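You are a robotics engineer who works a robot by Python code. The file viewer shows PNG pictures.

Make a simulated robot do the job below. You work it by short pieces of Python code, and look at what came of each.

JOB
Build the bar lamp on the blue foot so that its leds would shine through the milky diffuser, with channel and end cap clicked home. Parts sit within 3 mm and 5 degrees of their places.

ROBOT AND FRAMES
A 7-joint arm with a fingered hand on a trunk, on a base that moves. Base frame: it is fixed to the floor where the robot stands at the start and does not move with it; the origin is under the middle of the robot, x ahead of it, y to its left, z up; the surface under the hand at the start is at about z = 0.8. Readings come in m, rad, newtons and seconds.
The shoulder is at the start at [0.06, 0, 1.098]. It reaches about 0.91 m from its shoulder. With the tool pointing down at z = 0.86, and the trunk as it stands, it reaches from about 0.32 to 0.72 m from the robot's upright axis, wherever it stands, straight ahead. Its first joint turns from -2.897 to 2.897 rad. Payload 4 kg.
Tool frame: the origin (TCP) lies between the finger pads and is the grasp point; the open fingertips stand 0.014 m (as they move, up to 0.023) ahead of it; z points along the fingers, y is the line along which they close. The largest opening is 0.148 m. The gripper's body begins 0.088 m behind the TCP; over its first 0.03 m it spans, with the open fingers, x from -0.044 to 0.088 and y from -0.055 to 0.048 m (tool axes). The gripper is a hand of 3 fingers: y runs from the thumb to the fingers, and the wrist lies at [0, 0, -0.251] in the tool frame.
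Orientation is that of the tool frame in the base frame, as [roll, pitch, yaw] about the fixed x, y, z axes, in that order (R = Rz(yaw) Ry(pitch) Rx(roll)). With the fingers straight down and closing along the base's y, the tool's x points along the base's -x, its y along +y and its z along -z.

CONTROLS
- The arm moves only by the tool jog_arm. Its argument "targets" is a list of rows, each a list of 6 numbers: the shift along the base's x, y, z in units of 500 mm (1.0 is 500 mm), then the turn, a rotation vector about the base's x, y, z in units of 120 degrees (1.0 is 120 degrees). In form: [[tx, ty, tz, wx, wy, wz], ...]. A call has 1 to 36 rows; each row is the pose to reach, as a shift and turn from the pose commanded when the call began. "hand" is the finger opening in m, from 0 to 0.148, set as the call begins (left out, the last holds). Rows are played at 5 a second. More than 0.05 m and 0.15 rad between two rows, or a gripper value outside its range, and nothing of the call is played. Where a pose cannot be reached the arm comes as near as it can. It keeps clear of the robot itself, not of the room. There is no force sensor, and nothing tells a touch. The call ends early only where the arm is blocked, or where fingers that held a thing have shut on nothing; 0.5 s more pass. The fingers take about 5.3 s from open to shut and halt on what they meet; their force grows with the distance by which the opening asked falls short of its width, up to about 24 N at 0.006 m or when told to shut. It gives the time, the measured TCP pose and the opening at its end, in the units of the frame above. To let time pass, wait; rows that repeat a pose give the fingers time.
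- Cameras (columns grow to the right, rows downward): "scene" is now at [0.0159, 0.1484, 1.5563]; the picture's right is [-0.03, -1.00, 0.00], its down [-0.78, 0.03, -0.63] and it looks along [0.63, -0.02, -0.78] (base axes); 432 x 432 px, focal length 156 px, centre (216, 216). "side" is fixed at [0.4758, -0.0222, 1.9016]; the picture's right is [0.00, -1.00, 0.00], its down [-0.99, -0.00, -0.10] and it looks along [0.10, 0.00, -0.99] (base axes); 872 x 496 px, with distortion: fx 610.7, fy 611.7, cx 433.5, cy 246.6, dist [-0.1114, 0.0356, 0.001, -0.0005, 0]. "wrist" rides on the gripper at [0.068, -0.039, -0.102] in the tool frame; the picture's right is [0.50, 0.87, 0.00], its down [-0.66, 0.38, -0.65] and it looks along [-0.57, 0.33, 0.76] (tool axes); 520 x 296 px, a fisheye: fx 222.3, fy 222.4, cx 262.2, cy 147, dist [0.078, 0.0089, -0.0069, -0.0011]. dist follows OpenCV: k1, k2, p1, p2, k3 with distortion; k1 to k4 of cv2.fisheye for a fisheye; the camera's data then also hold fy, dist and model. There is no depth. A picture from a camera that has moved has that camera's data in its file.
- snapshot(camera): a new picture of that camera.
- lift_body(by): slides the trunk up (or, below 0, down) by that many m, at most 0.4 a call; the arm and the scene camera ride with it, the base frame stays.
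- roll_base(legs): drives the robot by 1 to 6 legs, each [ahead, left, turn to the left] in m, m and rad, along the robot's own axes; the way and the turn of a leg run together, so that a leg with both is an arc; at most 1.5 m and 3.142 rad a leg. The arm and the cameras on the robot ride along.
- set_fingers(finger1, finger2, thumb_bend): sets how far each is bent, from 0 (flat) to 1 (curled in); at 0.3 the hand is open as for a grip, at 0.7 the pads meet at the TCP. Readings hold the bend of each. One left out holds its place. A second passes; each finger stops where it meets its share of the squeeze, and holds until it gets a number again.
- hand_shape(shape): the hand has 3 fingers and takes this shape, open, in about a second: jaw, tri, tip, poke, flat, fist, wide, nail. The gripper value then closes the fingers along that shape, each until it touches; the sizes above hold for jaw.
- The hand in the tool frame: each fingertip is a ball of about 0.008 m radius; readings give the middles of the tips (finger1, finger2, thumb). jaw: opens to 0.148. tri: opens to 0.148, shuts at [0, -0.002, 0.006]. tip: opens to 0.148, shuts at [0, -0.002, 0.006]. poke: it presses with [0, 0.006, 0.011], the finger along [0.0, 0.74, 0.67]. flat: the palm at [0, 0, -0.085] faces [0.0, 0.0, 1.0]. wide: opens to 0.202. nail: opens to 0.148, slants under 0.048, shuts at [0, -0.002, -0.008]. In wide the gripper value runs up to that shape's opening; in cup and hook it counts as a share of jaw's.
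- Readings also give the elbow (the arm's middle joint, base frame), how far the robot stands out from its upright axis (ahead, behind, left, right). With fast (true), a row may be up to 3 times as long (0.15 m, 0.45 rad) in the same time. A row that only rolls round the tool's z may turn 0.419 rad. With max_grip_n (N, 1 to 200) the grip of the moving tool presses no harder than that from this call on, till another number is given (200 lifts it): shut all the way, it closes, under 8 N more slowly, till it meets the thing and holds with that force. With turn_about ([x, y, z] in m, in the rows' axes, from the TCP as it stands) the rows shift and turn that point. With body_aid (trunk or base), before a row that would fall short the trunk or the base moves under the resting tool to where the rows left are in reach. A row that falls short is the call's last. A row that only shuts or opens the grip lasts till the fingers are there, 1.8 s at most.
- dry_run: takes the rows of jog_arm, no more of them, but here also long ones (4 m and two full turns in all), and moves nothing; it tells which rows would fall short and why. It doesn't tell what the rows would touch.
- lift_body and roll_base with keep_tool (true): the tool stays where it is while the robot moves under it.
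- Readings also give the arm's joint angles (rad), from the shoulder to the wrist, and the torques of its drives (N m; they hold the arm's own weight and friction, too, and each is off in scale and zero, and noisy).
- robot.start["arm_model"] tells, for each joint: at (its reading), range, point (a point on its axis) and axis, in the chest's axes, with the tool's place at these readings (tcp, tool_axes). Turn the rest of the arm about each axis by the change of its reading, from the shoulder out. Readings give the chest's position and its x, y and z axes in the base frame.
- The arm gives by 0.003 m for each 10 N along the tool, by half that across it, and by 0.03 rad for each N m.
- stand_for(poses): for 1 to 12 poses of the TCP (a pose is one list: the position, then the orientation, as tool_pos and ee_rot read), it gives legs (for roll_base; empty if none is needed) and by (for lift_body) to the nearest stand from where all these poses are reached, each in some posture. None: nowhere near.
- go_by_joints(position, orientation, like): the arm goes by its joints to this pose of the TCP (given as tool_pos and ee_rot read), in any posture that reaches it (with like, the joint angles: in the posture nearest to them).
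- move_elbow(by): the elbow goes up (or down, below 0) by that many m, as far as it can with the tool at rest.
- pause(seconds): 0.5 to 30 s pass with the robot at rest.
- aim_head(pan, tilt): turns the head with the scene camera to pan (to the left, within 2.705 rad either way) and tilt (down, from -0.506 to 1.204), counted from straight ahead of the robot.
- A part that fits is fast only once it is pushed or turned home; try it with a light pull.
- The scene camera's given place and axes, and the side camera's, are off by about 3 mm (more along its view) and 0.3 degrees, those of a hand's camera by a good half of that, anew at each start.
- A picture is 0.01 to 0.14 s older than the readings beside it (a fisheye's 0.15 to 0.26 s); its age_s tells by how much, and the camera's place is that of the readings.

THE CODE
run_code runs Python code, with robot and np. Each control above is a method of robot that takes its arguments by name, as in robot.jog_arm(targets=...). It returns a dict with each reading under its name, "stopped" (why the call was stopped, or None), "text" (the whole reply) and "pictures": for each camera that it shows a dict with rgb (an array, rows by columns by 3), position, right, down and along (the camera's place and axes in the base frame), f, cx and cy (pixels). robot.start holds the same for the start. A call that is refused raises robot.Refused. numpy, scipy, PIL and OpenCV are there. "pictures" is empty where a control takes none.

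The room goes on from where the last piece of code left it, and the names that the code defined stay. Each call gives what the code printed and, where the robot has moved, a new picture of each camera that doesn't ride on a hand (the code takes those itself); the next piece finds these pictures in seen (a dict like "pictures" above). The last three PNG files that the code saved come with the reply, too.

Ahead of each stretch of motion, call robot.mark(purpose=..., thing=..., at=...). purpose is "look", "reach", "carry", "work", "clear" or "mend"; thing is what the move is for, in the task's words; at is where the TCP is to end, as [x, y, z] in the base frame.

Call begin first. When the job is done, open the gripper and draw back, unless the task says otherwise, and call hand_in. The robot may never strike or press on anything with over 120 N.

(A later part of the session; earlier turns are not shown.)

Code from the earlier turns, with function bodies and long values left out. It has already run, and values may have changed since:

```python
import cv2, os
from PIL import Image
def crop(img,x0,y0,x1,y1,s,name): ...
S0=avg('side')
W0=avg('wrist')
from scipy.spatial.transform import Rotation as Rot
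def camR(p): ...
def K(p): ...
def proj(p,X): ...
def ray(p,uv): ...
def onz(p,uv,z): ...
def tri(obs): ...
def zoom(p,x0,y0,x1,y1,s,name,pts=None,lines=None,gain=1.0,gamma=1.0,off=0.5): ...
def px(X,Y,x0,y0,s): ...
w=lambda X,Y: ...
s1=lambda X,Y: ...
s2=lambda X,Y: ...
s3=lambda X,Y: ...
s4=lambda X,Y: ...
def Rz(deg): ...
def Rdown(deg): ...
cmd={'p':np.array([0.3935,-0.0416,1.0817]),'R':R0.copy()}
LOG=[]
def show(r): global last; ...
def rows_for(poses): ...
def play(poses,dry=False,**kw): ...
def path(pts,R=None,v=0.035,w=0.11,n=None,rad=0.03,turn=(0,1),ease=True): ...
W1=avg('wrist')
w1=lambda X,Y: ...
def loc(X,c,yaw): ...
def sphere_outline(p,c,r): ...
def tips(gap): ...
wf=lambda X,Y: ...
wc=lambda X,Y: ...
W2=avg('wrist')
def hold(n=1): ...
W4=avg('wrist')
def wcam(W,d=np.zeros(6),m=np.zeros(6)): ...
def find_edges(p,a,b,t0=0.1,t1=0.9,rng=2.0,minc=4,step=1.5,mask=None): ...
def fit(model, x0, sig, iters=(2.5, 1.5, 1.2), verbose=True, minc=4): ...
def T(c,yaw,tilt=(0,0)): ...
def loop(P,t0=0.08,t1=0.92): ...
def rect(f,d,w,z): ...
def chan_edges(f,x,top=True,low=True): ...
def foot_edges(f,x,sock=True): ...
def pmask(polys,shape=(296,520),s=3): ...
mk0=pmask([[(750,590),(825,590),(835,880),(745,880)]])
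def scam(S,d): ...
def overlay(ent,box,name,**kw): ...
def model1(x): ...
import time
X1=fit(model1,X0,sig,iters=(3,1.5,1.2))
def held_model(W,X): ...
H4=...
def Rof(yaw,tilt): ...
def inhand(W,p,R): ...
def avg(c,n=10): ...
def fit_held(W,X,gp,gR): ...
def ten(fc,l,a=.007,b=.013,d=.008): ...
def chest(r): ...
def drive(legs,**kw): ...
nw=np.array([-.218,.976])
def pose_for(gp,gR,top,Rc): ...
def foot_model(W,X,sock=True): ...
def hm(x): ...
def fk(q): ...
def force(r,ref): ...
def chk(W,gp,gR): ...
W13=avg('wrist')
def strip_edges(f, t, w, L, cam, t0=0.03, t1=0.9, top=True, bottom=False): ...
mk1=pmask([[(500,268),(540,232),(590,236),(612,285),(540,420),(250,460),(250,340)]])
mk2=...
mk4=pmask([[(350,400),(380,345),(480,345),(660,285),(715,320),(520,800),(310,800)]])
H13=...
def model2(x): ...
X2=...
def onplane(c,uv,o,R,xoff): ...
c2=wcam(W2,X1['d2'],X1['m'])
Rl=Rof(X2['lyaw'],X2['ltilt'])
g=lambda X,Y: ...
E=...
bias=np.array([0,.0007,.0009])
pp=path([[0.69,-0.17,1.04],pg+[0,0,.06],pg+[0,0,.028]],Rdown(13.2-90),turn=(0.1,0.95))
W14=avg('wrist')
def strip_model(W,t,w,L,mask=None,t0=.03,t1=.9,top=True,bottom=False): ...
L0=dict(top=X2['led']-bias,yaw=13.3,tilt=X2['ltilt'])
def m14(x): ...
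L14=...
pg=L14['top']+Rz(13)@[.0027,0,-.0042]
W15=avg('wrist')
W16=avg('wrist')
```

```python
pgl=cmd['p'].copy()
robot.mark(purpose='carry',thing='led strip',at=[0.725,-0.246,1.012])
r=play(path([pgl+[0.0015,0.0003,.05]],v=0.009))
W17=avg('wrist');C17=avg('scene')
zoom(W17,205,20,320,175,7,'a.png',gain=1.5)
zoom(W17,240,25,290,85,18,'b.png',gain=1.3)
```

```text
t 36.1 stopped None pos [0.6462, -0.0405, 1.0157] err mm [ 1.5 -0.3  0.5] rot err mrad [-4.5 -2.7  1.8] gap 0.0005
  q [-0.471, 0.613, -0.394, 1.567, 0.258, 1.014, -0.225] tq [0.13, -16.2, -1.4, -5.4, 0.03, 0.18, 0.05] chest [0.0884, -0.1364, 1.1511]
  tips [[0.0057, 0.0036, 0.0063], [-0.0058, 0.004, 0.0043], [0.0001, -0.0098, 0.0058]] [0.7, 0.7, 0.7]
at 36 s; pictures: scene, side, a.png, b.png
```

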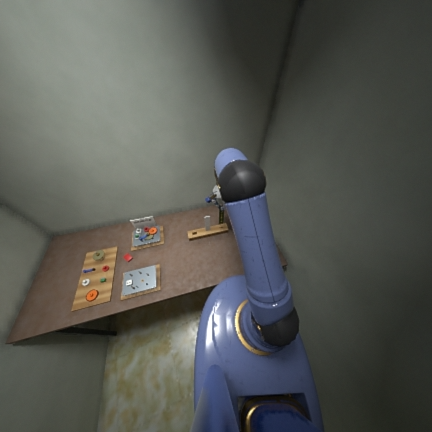

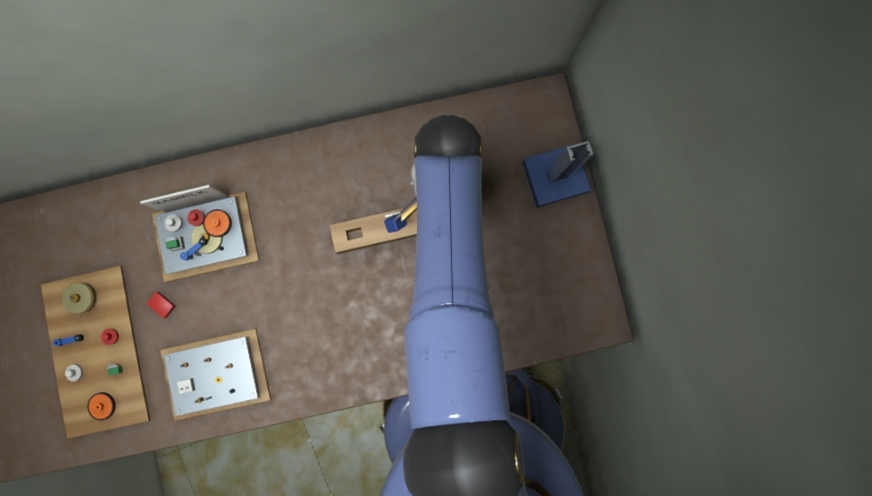

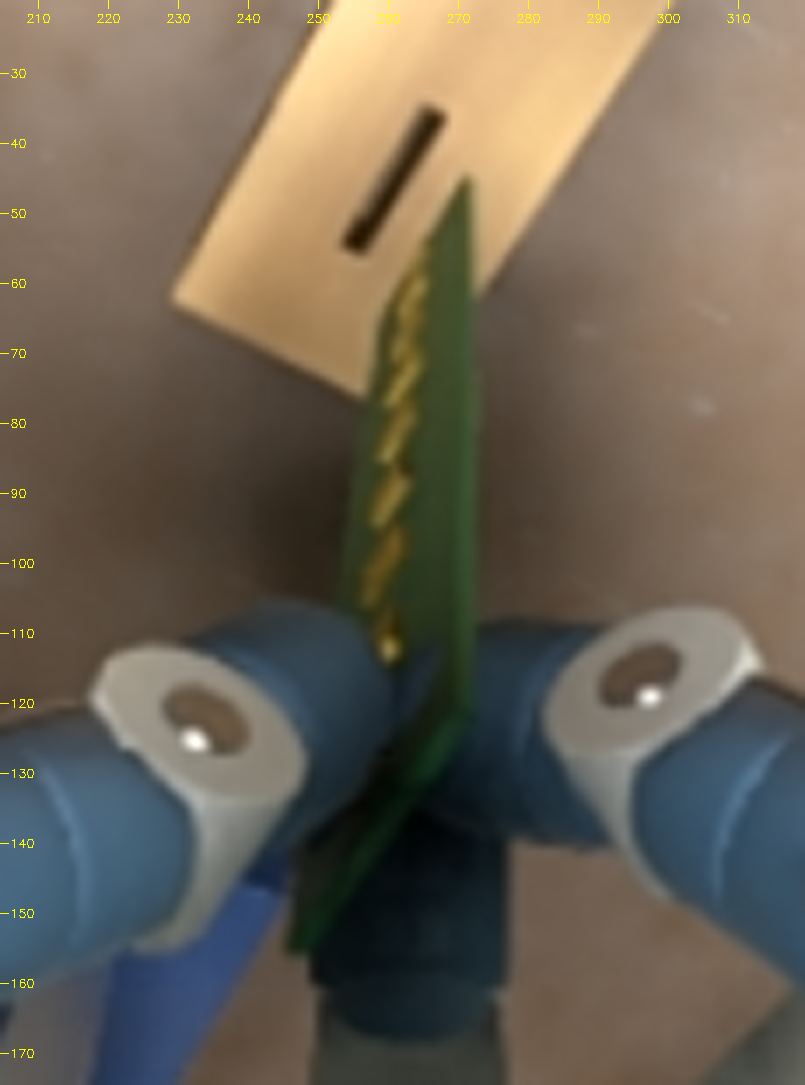

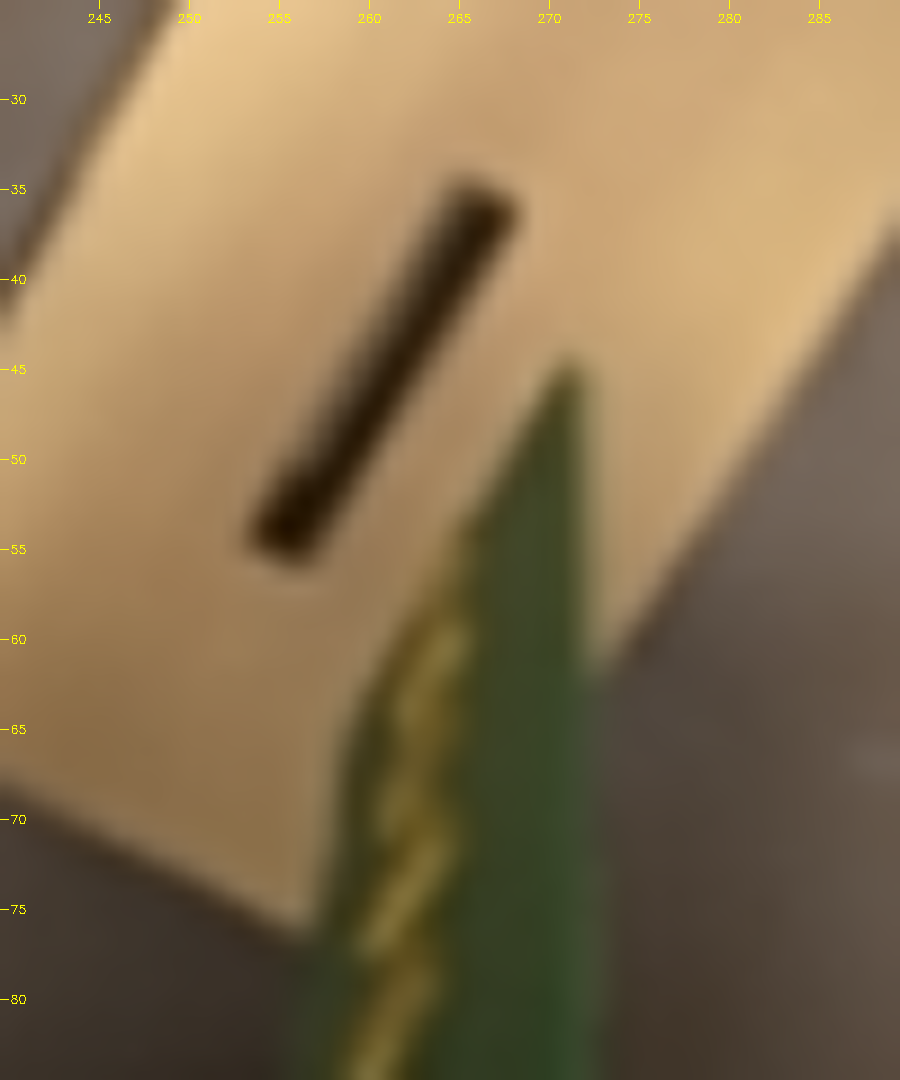

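```python
from scipy.optimize import minimize
def box_faces(f,lo,hi,name,camp):
    out=[]
    for ax in range(3):
        for s in(0,1):
            a,b=[k for k in range(3) if k!=ax]; P=[]
            for i,j in((0,0),(0,1),(1,1),(1,0)):
                v=[0,0,0]; v[ax]=(lo,hi)[s][ax]; v[a]=(lo,hi)[i][a]; v[b]=(lo,hi)[j][b]; P.append(f(*v))
            n=[0,0,0]; n[ax]=2*s-1; n=f(*n)-f(0,0,0)
            if n@(camp-P[0])>0: out.append((np.array(P),name+'xyz'[ax]))
    return out
def strip_faces(f,t,w,L,camp,leds=True,pitch=.0177,l0=.0096,lh=.0012,ls=.007):
    F=box_faces(f,(-t/2,-w/2,-L),(t/2,w/2,0),'s',camp)
    if leds:
        for k in range(8,-1,-1): F+=box_faces(f,(-t/2-lh,-ls/2,-l0-k*pitch-ls/2),(-t/2,ls/2,-l0-k*pitch+ls/2),'l',camp)
    return F
SS=12
def cover(c,faces,roi,blur):
    x0,y0,x1,y1=roi; x0-=3;y0-=3;x1+=3;y1+=3; lab=np.zeros(((y1-y0)*SS,(x1-x0)*SS),np.uint8); names=['bg']
    for P,n in faces:
        if n not in names: names.append(n)
        if P.shape[1]==2: uv=P
        else: uv=proj(c,np.concatenate([np.linspace(a,b,1+int(np.linalg.norm(a-b)/.02),endpoint=False) for a,b in zip(P,np.roll(P,-1,0))]))
        cv2.fillPoly(lab,[np.int32(np.round((((uv-[x0,y0])+.5)*SS-.5)*16))],names.index(n),cv2.LINE_8,4)
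    C=[cv2.resize(cv2.GaussianBlur(cv2.resize((lab==i).astype(np.float32),((x1-x0)*3,(y1-y0)*3),interpolation=cv2.INTER_AREA),(0,0),blur*3),(x1-x0,y1-y0),interpolation=cv2.INTER_AREA)[3:-3,3:-3] for i in range(len(names))]
    return np.array(C),names
def rcomp(c,faces,roi,blur=.55,mask=None,gam=1.5,full=False,deg=1):
    x0,y0,x1,y1=roi; C,names=cover(c,faces,roi,blur); I=c['f32'][y0:y1,x0:x1].astype(float); Y=(I/255)**gam
    yy,xx=np.mgrid[-1:1:(y1-y0)*1j,-1:1:(x1-x0)*1j]; B=[np.ones_like(xx),xx,yy]+([xx*xx,yy*yy,xx*yy] if deg>1 else [])
    A=np.stack([k*b for k in C for b in B],-1).reshape(-1,len(C)*len(B)); ok=np.ones(len(A),bool) if mask is None else ~mask[y0:y1,x0:x1].ravel()
    reg=np.tile([1e-4]+[.02]*(len(B)-1),len(C)); co=np.linalg.solve(A[ok].T@A[ok]+np.diag(reg),A[ok].T@Y.reshape(-1,3)[ok])
    M=255*np.clip(A@co,1e-5,None)**(1/gam)
    if full: return M.reshape(I.shape),I
    return (M-I.reshape(-1,3))[ok].ravel()
def rfit(model,x0,sig,step,iters=8,noise=12.,name=None,s=10,**kw):
    keys=list(sig); sz=[np.size(x0[k]) for k in keys]; cat=lambda D:np.concatenate([np.ones(n)*D[k] for k,n in zip(keys,sz)])
    S,h,v0=cat(sig),cat(step),cat(x0); v=v0.copy()
    def un(v):
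        x=dict(x0); i=0
        for k,n in zip(keys,sz): x[k]=v[i] if np.ndim(x0[k])==0 else v[i:i+n]; i+=n
        return x
    def res(v):
        x=un(v); return np.concatenate([rcomp(c,F,roi,x.get('blur',.55),mk,**kw)/noise for c,F,roi,mk in model(x)]+[(v-v0)/S])
    r=res(v)
    for it in range(iters):
        J=np.stack([(res(v+h[i]*np.eye(len(v))[i])-res(v-h[i]*np.eye(len(v))[i]))/2 for i in range(len(v))],1)
        d=-np.linalg.solve(J.T@J,J.T@r)*h
        cand=[(res(v+a*d),a) for a in(.5,1,2,4)]; rb,a=min(cand,key=lambda t:t[0]@t[0])
        if rb@rb>r@r-1e-3: break
        v=v+a*d; r=rb
    sd=np.sqrt(np.diag(np.linalg.inv(J.T@J)))*h; x=un(v); i=0; print('it',it,'rms',np.sqrt(np.mean(r**2))*noise)
    for k,n in zip(keys,sz): print(' ',k,np.round(np.array(x[k])*(1e3 if np.max(step[k])<.002 else 1),2),'+-',np.round(sd[i:i+n]*(1e3 if np.max(step[k])<.002 else 1),2)); i+=n
    if name:
        c,F,roi,mk=model(x)[-1]; M,I=rcomp(c,F,roi,x.get('blur',.55),mk,full=True,**kw); g=230/np.percentile(I,99.5)
        Image.fromarray(np.clip(cv2.resize(np.concatenate([I*g,M*g,128+4*(I-M)],1),None,fx=s,fy=s,interpolation=cv2.INTER_CUBIC),0,255).astype(np.uint8)).save(name)
    return x
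def rack_face(x):
    f=T(X1['rack']+np.r_[x['rk'],-.0009],X1['ryaw']); return f
def m_led(W,roi):
    c=wcam(W,np.zeros(6),X1['m'])
    def mod(x):
        f=rack_face(x); F=box_faces(f,(-.025,-.12,-.033),(.025,.12,0),'r',c['position'])
        F+=[(np.array([f(x['sl'][0]+a*.0022,-.08+x['sl'][1]+b*.0152,0) for a,b in((-1,-1),(-1,1),(1,1),(1,-1))]),'slot')]
        return [(c,F+strip_faces(T(x['top'],x['yaw'],x['tilt']),x['t'],x['w'],x['L'],c['position'],True,x['pitch'],x['l0'],x['lh'],x['ls']),roi,None)]
    return mod
stp=dict(top=.0002,yaw=.4,tilt=.1,t=.0002,w=.0003,L=.001,pitch=.0001,l0=.0004,lh=.0002,ls=.0004,rk=.0003,sl=.0003,blur=.05)
x0=dict(top=L14['top'].copy(),yaw=13.,tilt=np.array([0,-1.2]),t=.0016,w=.0286,L=.165,pitch=.0177,l0=.0096,lh=.0012,ls=.007,rk=np.array([.001,-.001]),sl=np.zeros(2),blur=.6)
t=time.time()
L15=rfit(m_led(W15,(250,66,274,112)),x0,dict(top=np.array([.002,.002,.0004]),yaw=.5,tilt=np.array([.1,.5]),t=.0002,w=.0004,pitch=.0003,l0=.0004,lh=.0005,ls=.0005,rk=.003,blur=.2),stp,name='a.png',s=14,deg=2); print(time.time()-t)
x0=dict(L15,top=L15['top']+[.0015,-.0005,.05],tilt=np.array([-.5,-3.2]))
L17=rfit(m_led(W17,(248,32,278,105)),x0,dict(top=np.array([.002,.002,.0005]),yaw=2,tilt=2,L=.01,rk=.003,sl=.002,blur=.2),stp,name='b.png',s=12,deg=2)
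```

```text
it 3 rms 4.476957053158253
  top [639.65 -40.6  969.76] +- [0.14 0.14 0.26]
  yaw 13.79 +- [0.33]
  tilt [ 0.06 -1.52] +- [0.08 0.09]
  t 1.88 +- [0.15]
  w 28.56 +- [0.34]
  pitch 17.68 +- [0.11]
  l0 8.96 +- [0.28]
  lh 0.47 +- [0.09]
  ls 7.05 +- [0.19]
  rk [ 0.08 -1.  ] +- [0.26 0.32]
  blur 0.81 +- [0.05]
1.1653330326080322
it 5 rms 3.159620007308884
  top [ 642.32  -40.93 1019.79] +- [0.17 0.18 0.36]
  yaw 14.06 +- [0.21]
  tilt [ 0.25 -2.63] +- [0.09 0.06]
  L 157.08 +- [0.87]
  rk [-0.25 -0.91] +- [0.1  0.14]
  sl [ 0.71 -0.  ] +- [0.12 0.16]
  blur 0.75 +- [0.03]
at 36 s; pictures: a.png, b.png
```

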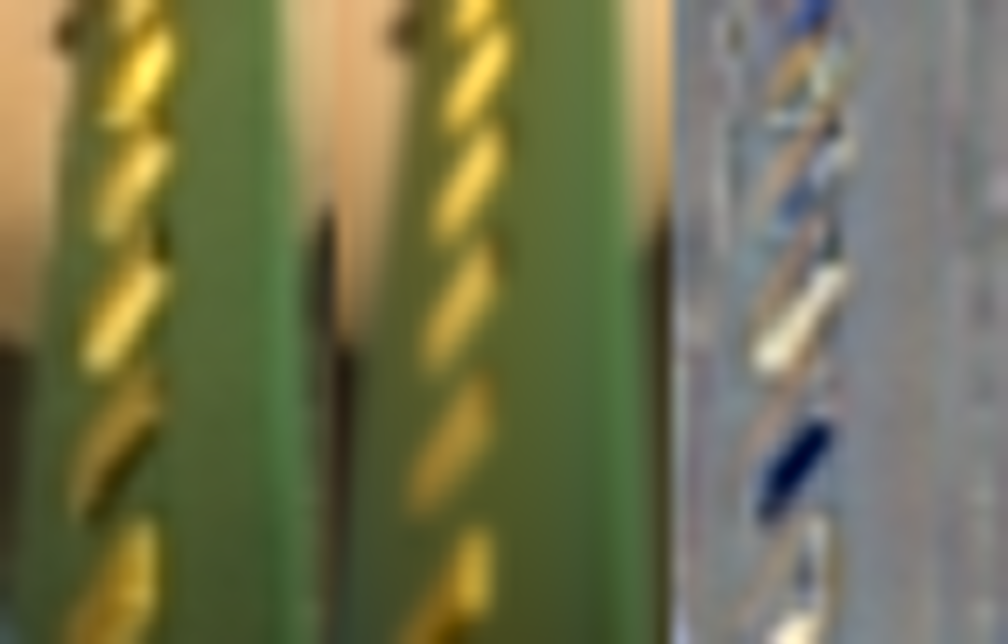

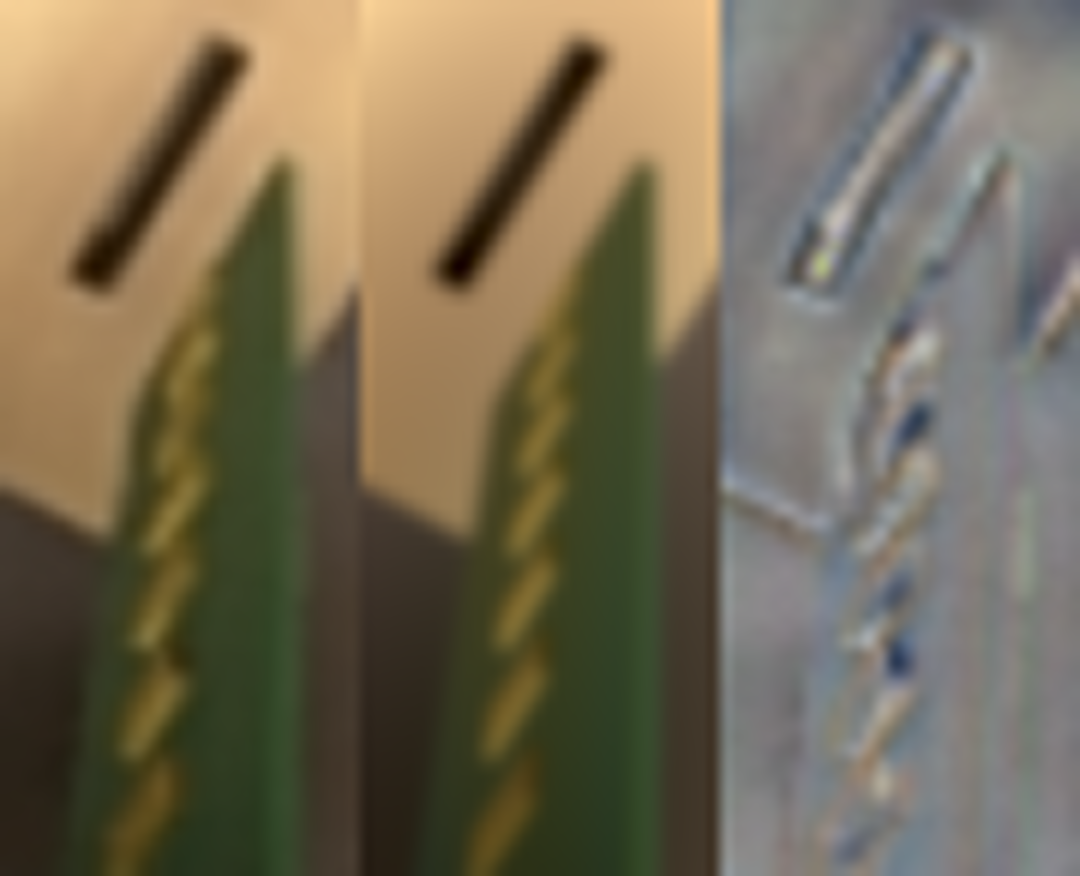

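```python
def groove_meas(c,f):
    o=f(0,0,0); R=np.array([f(1,0,0)-o,f(0,1,0)-o,f(0,0,1)-o]).T
    def e(a,b,ax):
        m=find_edges(c,f(*a,0),f(*b,0),.3,.7,rng=1.2,minc=2)
        if len(m)==0: return np.nan
        d=ray(c,m[:,1:3])@R; q=(c['position']-o)@R; return round(float(np.median((q-d*(q[2]/d[:,2])[:,None])[:,ax])*1e3),2)
    for s in(-1,1):
        print('x',[e((x,s*.0125),(x,s*.0145),0) for x in(-.011,-.0085,-.0045,.0055,.008,.011)],'y',[e((a,s*y),(b,s*y),1) for a,b,y in((-.004,.005,.012),(-.0075,-.0055,.015),(.006,.0075,.015),(-.01,.01,.018))])
groove_meas(wcam(W13,np.zeros(6),X1['m']),T(H13['top'],H13['yaw'],H13['tilt']))
groove_meas(wcam(W1,X1['d1'],X1['m']),T([*X1['ch'],X1['rack'][2]+X1['cL']],X1['cyaw']))
groove_meas(wcam(W4,np.zeros(6),X1['m']),T(H4['top'],H4['yaw'],H4['tilt']))
CH=np.array([0.7163,-0.2489,0.994]); CY=16.65
lp,lR=inhand(W17,L17['top'],Rof(L17['yaw'],L17['tilt'])); print(lp)
p,R=pose_for(lp,lR,CH+Rz(CY)@[.0067-.002,.0035,.158+.014],Rz(CY)); print(p)
pp=path([[0.66,-0.08,1.17],p+[-.012,.04,.008],p],R,rad=0.07,v=0.03); print(len(pp),np.array([q for q,_ in pp])); play(pp,dry=True)
```

```text
x [nan, -8.27, nan, nan, nan, 11.0] y [-11.72, -14.45, -14.42, -18.39]
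x [nan, -8.12, nan, 6.16, nan, 11.0] y [nan, 15.55, 15.07, 18.51]
x [-11.08, -8.58, -4.83, 5.15, 7.91, 11.09] y [-12.0, -15.07, -15.0, -18.18]
x [-11.39, -8.5, -5.07, 5.24, 7.65, 11.0] y [12.15, 14.93, 14.85, 18.29]
x [-11.29, -8.44, -4.03, 5.75, 8.62, 11.09] y [-12.1, -15.03, -15.38, -18.1]
x [-11.06, -8.31, -4.02, 5.92, 8.36, 11.0] y [12.38, 15.35, 15.32, 18.11]
[-0.0002 -0.0025 -0.0046]
[ 0.7219 -0.2434  1.1613]
15 [[ 0.6451 -0.0411  1.0188]
 [ 0.6461 -0.0439  1.0297]
 [ 0.6479 -0.0486  1.0478]
 [ 0.6504 -0.0551  1.0732]
 [ 0.6531 -0.0621  1.1004]
 [ 0.6567 -0.0714  1.1267]
 [ 0.6629 -0.087   1.1492]
 [ 0.6718 -0.1091  1.1638]
 [ 0.6821 -0.1346  1.1693]
 [ 0.6926 -0.1608  1.1695]
 [ 0.7029 -0.187   1.1687]
 [ 0.712  -0.2116  1.167 ]
 [ 0.7177 -0.2293  1.1642]
 [ 0.7209 -0.2399  1.162 ]
 [ 0.7219 -0.2434  1.1613]]
every row is in reach
fingertips at the last pose, as now bent (base frame): [[0.724, -0.236, 1.156], [0.727, -0.247, 1.157], [0.712, -0.246, 1.157]]
at 36 s; pictures: scene, side
```

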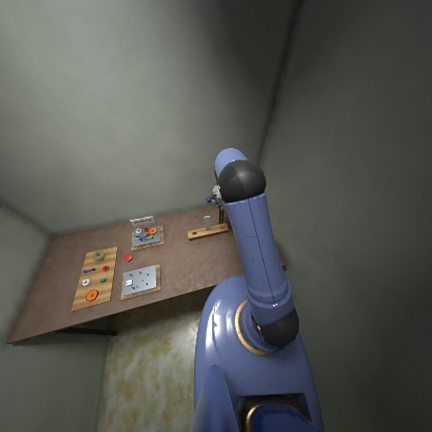

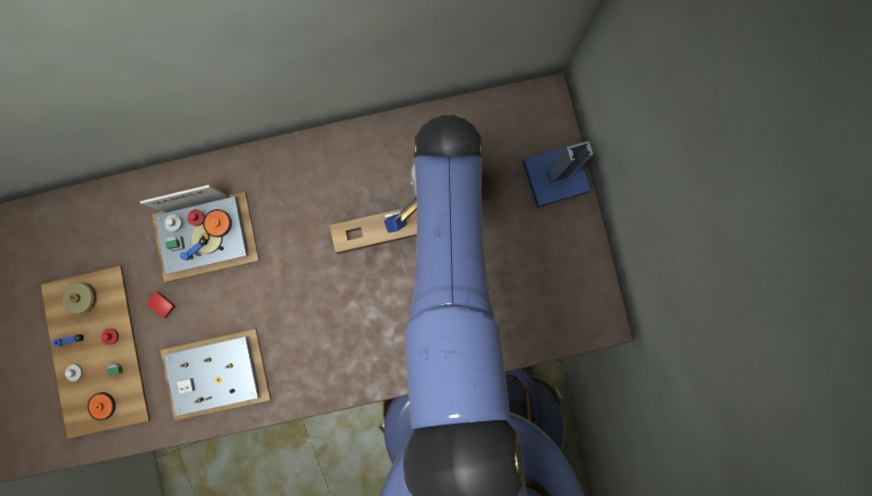

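```python
r=play(pp)
W18=avg('wrist');S18=avg('side')
zoom(W18,0,0,520,296,3,'a.png',gain=1.3)
c=wcam(W18,np.zeros(6),X1['m']); f=T(CH,CY)
zoom(c,225,15,290,90,14,'b.png',gain=1.5,lines=[rect(f,.0221,.0362,0)+[f(-.011,-.0181,0)]])
zoom(c,225,15,290,90,14,'c.png',gain=1.5)
```

```text
t 39.4 stopped None pos [0.7223, -0.2413, 1.161] err mm [ 0.4  2.1 -0.3] rot err mrad [ 0.1 -0.2  0.5] gap 0.0013
  q [0.04, 0.853, -0.386, 0.661, 0.26, 1.698, -0.553] tq [-0.37, -20.39, -1.12, -5.3, -0.05, 0.09, 0.04] chest [0.0885, -0.1365, 1.1511]
  tips [[0.0057, 0.0036, 0.0063], [-0.0069, 0.0044, 0.0049], [0.0001, -0.0098, 0.0058]] [0.7, 0.7, 0.69]
at 39 s; pictures: scene, side, a.png, b.png, c.png
```

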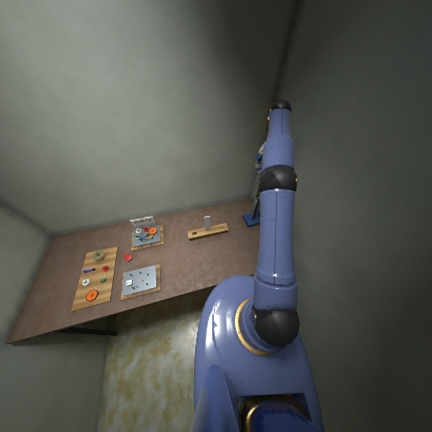

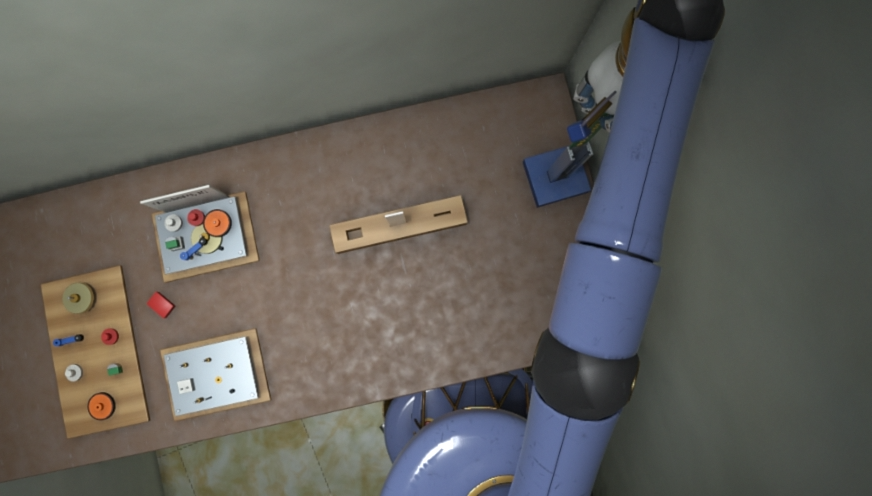

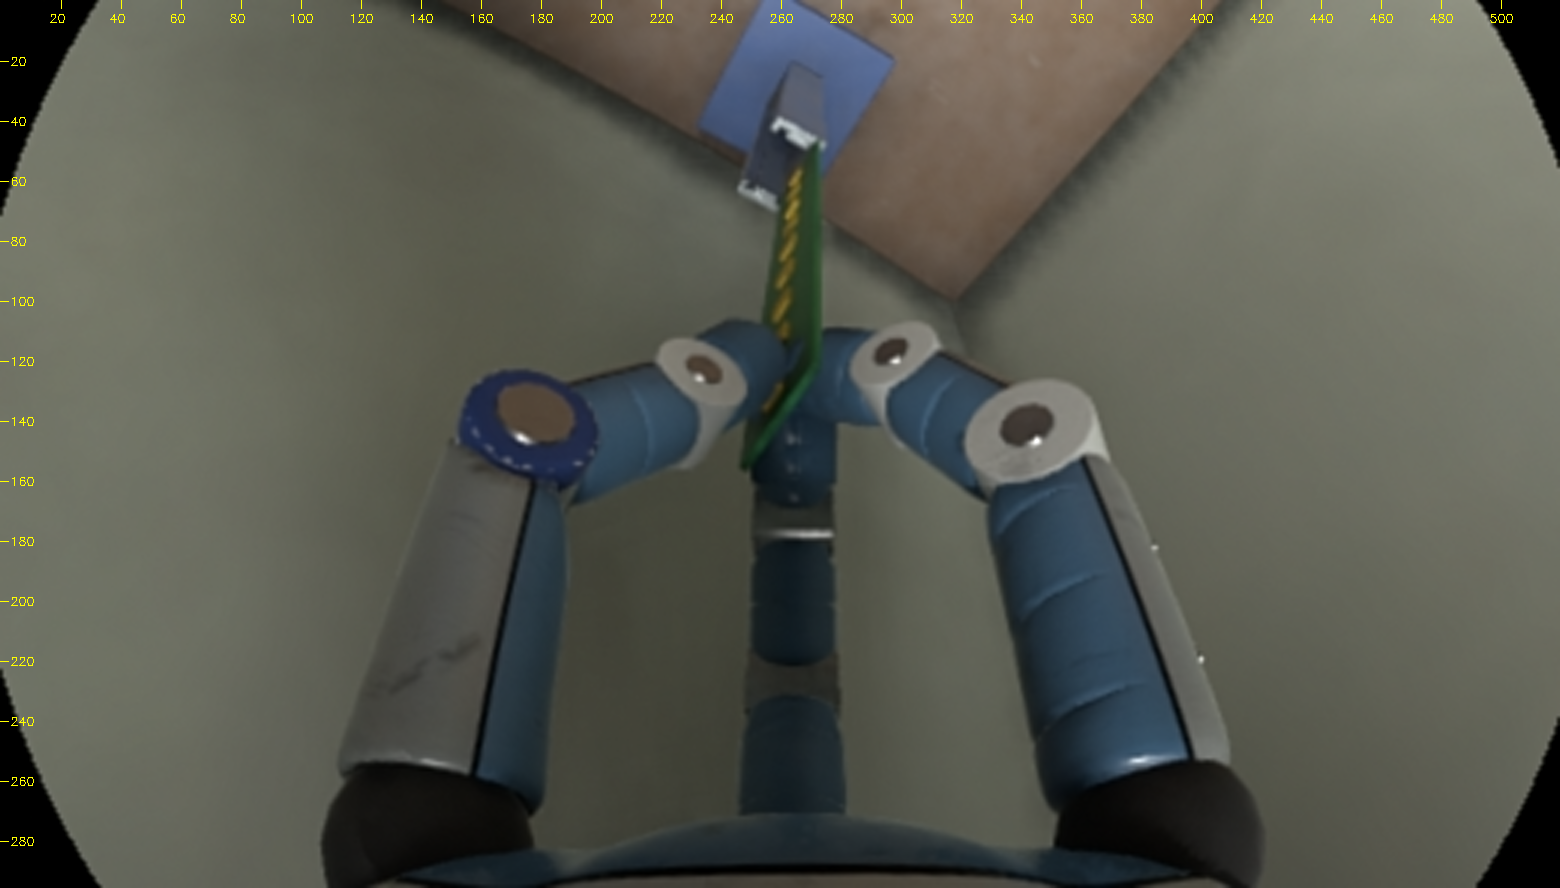

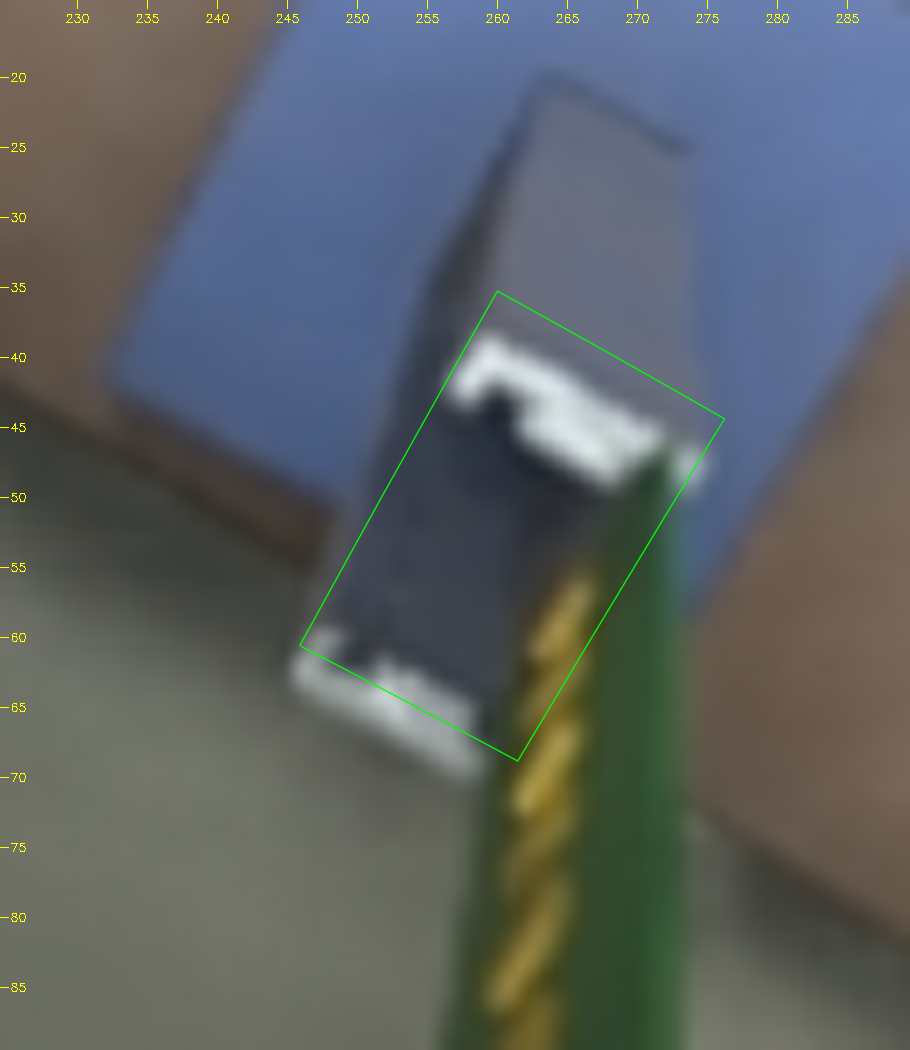

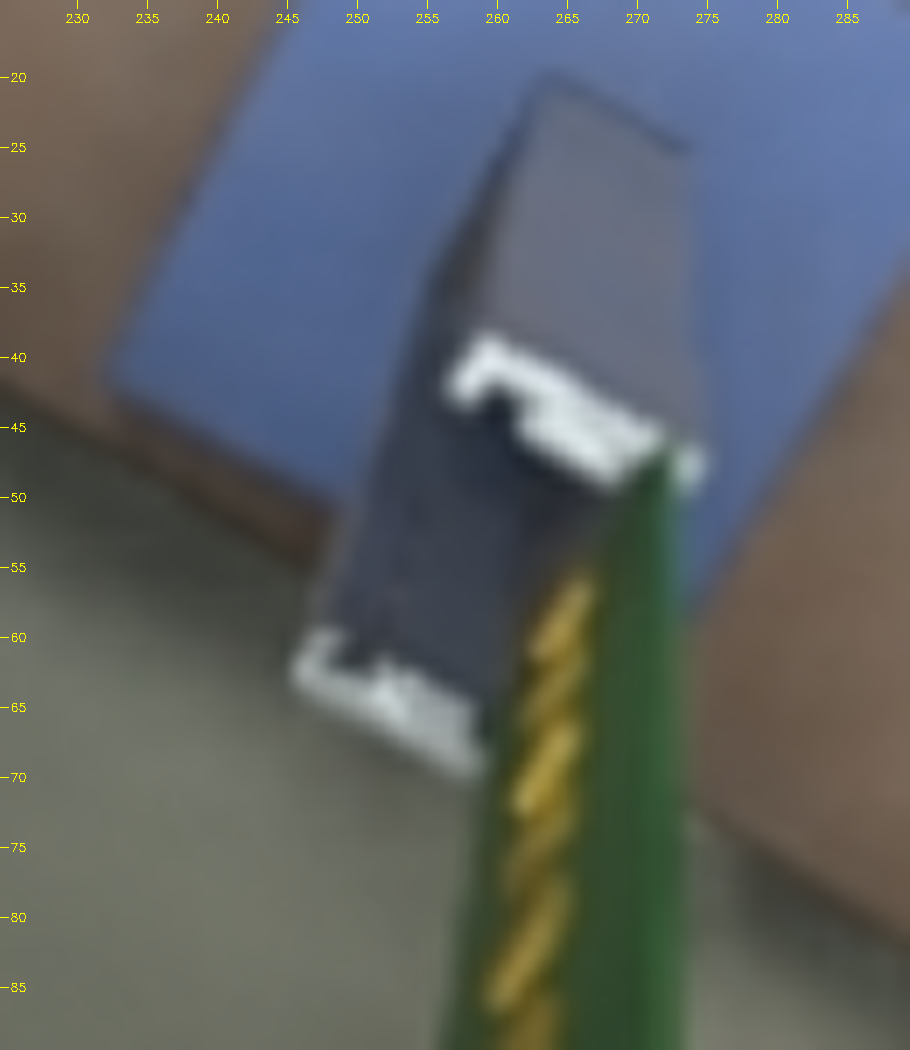

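```python
GX=[-.01105,-.0084,-.0044,.0055,.0081,.01105]; GY=[.0121,.01505,.0181]
def chan_faces(f,camp,L=.17):
    o=f(0,0,0); near=np.sign((camp-o)@(f(0,1,0)-o)); side=[];tops=[]
    def B(x0,x1,y0,y1,n):
        for P,k in box_faces(f,(x0,min(y0,y1),-L),(x1,max(y0,y1),0),n,camp): (tops if k[-1]=='z' else side).append((P,k if k[-1]!='z' else 'top'+n[0]))
    side.append((np.array(rect(f,.0221,.0362,-L+.004)),'floor'))
    s=-near; B(GX[0],GX[5],s*GY[1],s*GY[2],'F'); B(GX[4],GX[5],-GY[1],GY[1],'Nb'); B(GX[2],GX[3],s*GY[0],s*GY[1],'F'); B(GX[0],GX[1],s*GY[0],s*GY[1],'F')
    s=near; B(GX[2],GX[3],s*GY[0],s*GY[1],'Ni'); B(GX[0],GX[1],s*GY[0],s*GY[1],'N'); B(GX[0],GX[5],s*GY[1],s*GY[2],'N')
    return side+tops
TAB=np.array([[.4152+.2*.976,-.3818+.2*.218,.8],[.9185,-.269,.8],[.9185-.2*.218,-.269+.2*.976,.8],[.4152+.2*.758,-.3818+.2*1.194,.8]])
def m_ins(c,roi,leds=True,mask=None):
    def mod(x):
        cp=c['position']; F=[(TAB+np.r_[nw*x['tb'],0],'tab')]+box_faces(T([*x['fo'],x['ch'][2]-.17],CY),(-.045,-.05,-.0245),(.045,.05,0),'fo',cp)+chan_faces(T(x['ch'],x['cyaw']),cp)
        if 'top' in x: F+=strip_faces(T(x['top'],x['yaw'],x['tilt']),x['t'],x['w'],x['L'],cp,leds,x['pitch'],x['l0'],x['lh'],x['ls'])
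        return [(c,F,roi,mask)]
    return mod
def pose_x(W,gp,gR):
    p,R=W['cmd']; Rc=R@gR; yaw=np.degrees(np.arctan2(Rc[1,0],Rc[0,0])); return dict(top=p+R@gp,yaw=yaw,tilt=np.degrees(Rot.from_matrix(Rz(-yaw)@Rc).as_rotvec()[:2]))
stp.update(ch=.0002,cyaw=.4,fo=.0004,tb=.0004)
def report(c,x,gx):
    b=T(x['top'],x['yaw'],x['tilt'])(0,0,-x['L']); d=b-c['position']; hit=b+d*(x['ch'][2]-b[2])/d[2]
    print('bottom rel groove',(loc(b,x['ch'],x['cyaw'])-[gx,0,0])*1e3,'ray hit',(loc(hit,x['ch'],x['cyaw'])-[gx,0,0])*1e3,'dyaw',x['yaw']-x['cyaw'],'tilt',x['tilt']); return b,hit,d/-d[2]
c18=wcam(W18,np.zeros(6),X1['m'])
x0=dict(L17,**pose_x(W18,lp,lR),ch=CH+[.001,-.0035,0],cyaw=CY,fo=CH[:2]+[.001,-.004],tb=-.004); x0['tilt']=np.array([0,-.4]); x0['L']=.158
sg=dict(top=np.array([.0007,.0007,.0004]),yaw=1,tilt=1,L=.002,ch=np.array([.003,.003,.0007]),cyaw=.3,fo=.004,tb=.004,blur=.2,lh=.0005)
I18=rfit(m_ins(c18,(240,32,281,103)),x0,sg,stp,name='a.png',s=12,deg=2); report(c18,I18,.0068)
cs=scam(S18,X1['ds'])
x0=dict(I18,top=I18['top']+[0,.002,.001],ch=CH+[0,.001,.001],fo=X1['foot'][:2],tb=0.,blur=.5)
zoom(cs,555,115,615,185,14,'b.png',gain=1.5)
```

```text
it 6 rms 3.191847800682988
  top [ 720.68 -244.13 1165.84] +- [0.13 0.16 0.26]
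  yaw 16.82 +- [0.2]
  tilt [-0.37 -0.36] +- [0.08 0.05]
  L 159.11 +- [0.76]
  ch [ 717.92 -252.72  992.65] +- [0.06 0.07 0.26]
  cyaw 16.27 +- [0.16]
  fo [ 717.29 -252.08] +- [0.42 0.43]
  tb -6.48 +- [0.73]
  blur 0.59 +- [0.02]
  lh 1.18 +- [0.12]
bottom rel groove [[-0.7176  6.4496 14.0819]] ray hit [[1.1047 2.6427 0.    ]] dyaw 0.5498457892098791 tilt [-0.3719 -0.3641]
at 39 s; pictures: a.png, b.png
```

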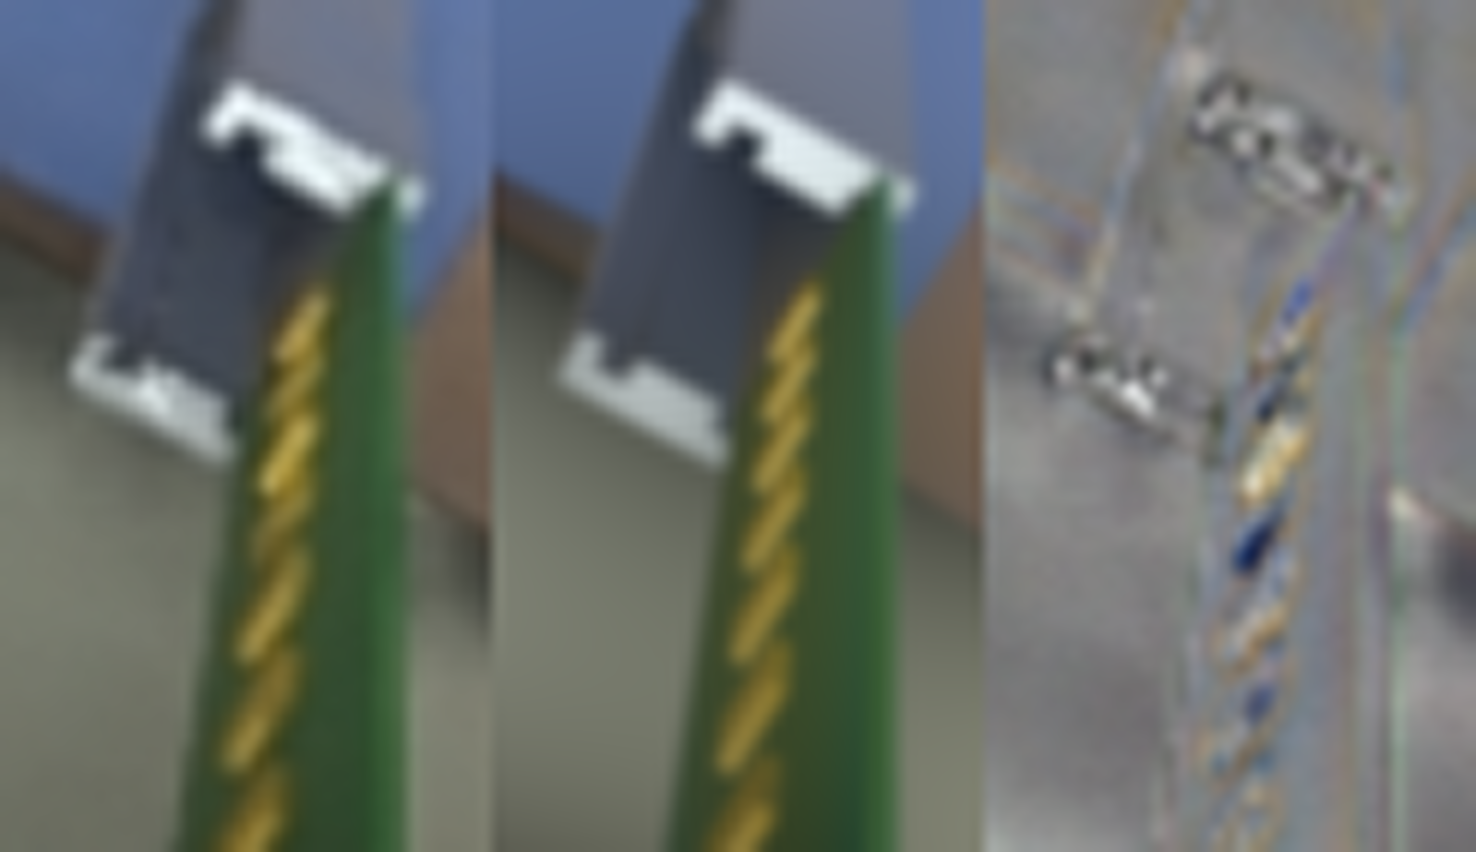

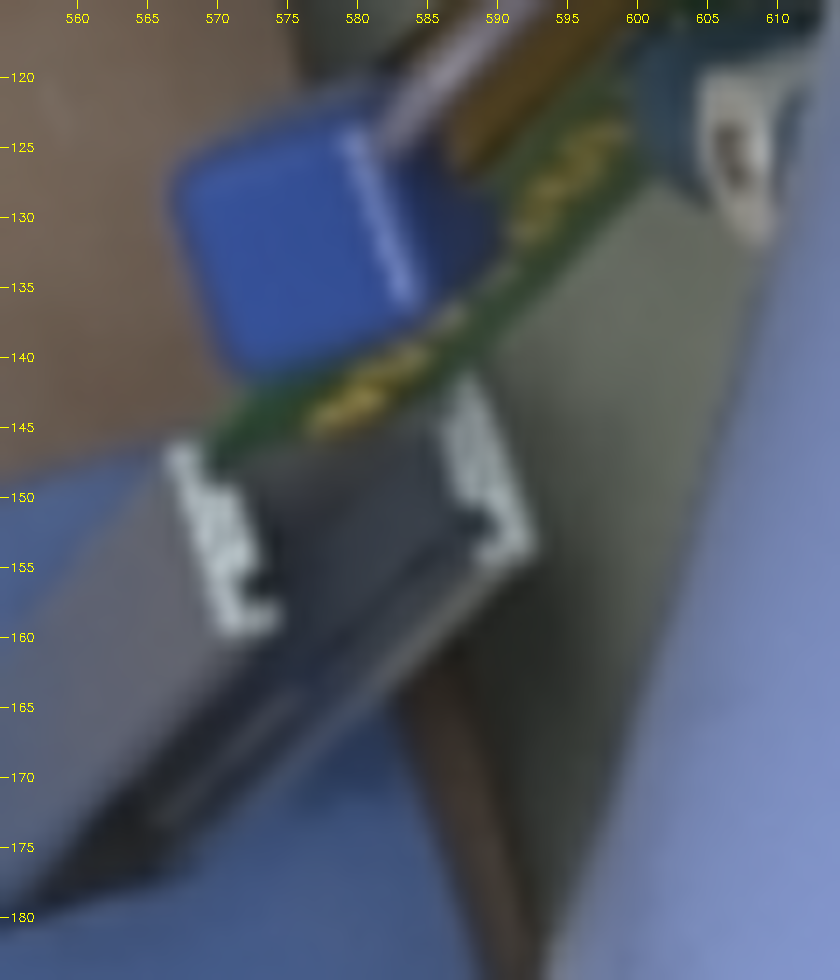

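```python
def aim(W,c,x,gx,h,tilt=(0,0),extra=(0,0)):
    b,hit,d=report(c,x,gx); g=T(x['ch'],x['cyaw'])(gx+extra[0],extra[1],0)
    gb,gR_=inhand(W,b,Rof(x['yaw'],x['tilt']))
    return pose_for(gb,gR_,g-d*h,Rof(0.5*(x['cyaw']+CY),tilt) if tilt is not None else Rof(x['yaw'],x['tilt']))
p,R=aim(W18,c18,I18,.0068,.003); print(p-cmd['p'])
r=play(path([p],R,v=0.004))
def refit(Wp,xp,roi=(240,32,281,103),leds=True,**kw):
    W=avg('wrist',16); c=wcam(W,np.zeros(6),X1['m'])
    x0=dict(xp,**pose_x(W,*inhand(Wp,xp['top'],Rof(xp['yaw'],xp['tilt']))))
    s=dict(sg,L=.001); s.update(kw)
    if not leds: s.pop('lh')
    return W,c,rfit(m_ins(c,roi,leds),x0,s,stp,name='a.png',s=12,deg=2)
W19,c19,I19=refit(W18,I18); report(c19,I19,.0068)
zoom(c19,238,30,284,80,22,'b.png',gain=1.5)
```

```text
bottom rel groove [[-0.7176  6.4496 14.0819]] ray hit [[1.1047 2.6427 0.    ]] dyaw 0.5498457892098791 tilt [-0.3719 -0.3641]
[ 0.0031 -0.006  -0.0111]
t 40.7 stopped None pos [0.7251, -0.2469, 1.1521] err mm [0.  2.5 1.9] rot err mrad [-4.5  0.1 -1.2] gap 0.0013
  q [0.058, 0.887, -0.382, 0.628, 0.264, 1.705, -0.55] tq [-0.03, -18.81, -0.92, -4.44, 0.0, 0.04, 0.03] chest [0.0882, -0.1364, 1.1511]
  tips [[0.0057, 0.0036, 0.0063], [-0.0069, 0.0044, 0.0049], [0.0001, -0.0098, 0.0058]] [0.7, 0.7, 0.69]
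it 6 rms 3.382934770714446
  top [ 723.6  -250.12 1154.95] +- [0.18 0.19 0.3 ]
  yaw 16.67 +- [0.22]
  tilt [ 0.29 -0.31] +- [0.11 0.07]
  L 159.5 +- [0.84]
  ch [ 717.02 -249.59  990.94] +- [0.05 0.05 0.25]
  cyaw 16.36 +- [0.13]
  fo [ 716.92 -248.38] +- [0.53 0.29]
  tb -12.54 +- [0.65]
  blur 0.57 +- [0.02]
  lh 1.29 +- [0.13]
bottom rel groove [[ 0.2287 -1.5401  4.5158]] ray hit [[ 0.7838 -2.7162  0.    ]] dyaw 0.3115824553588311 tilt [ 0.2912 -0.3117]
at 41 s; pictures: scene, side, a.png, b.png
```

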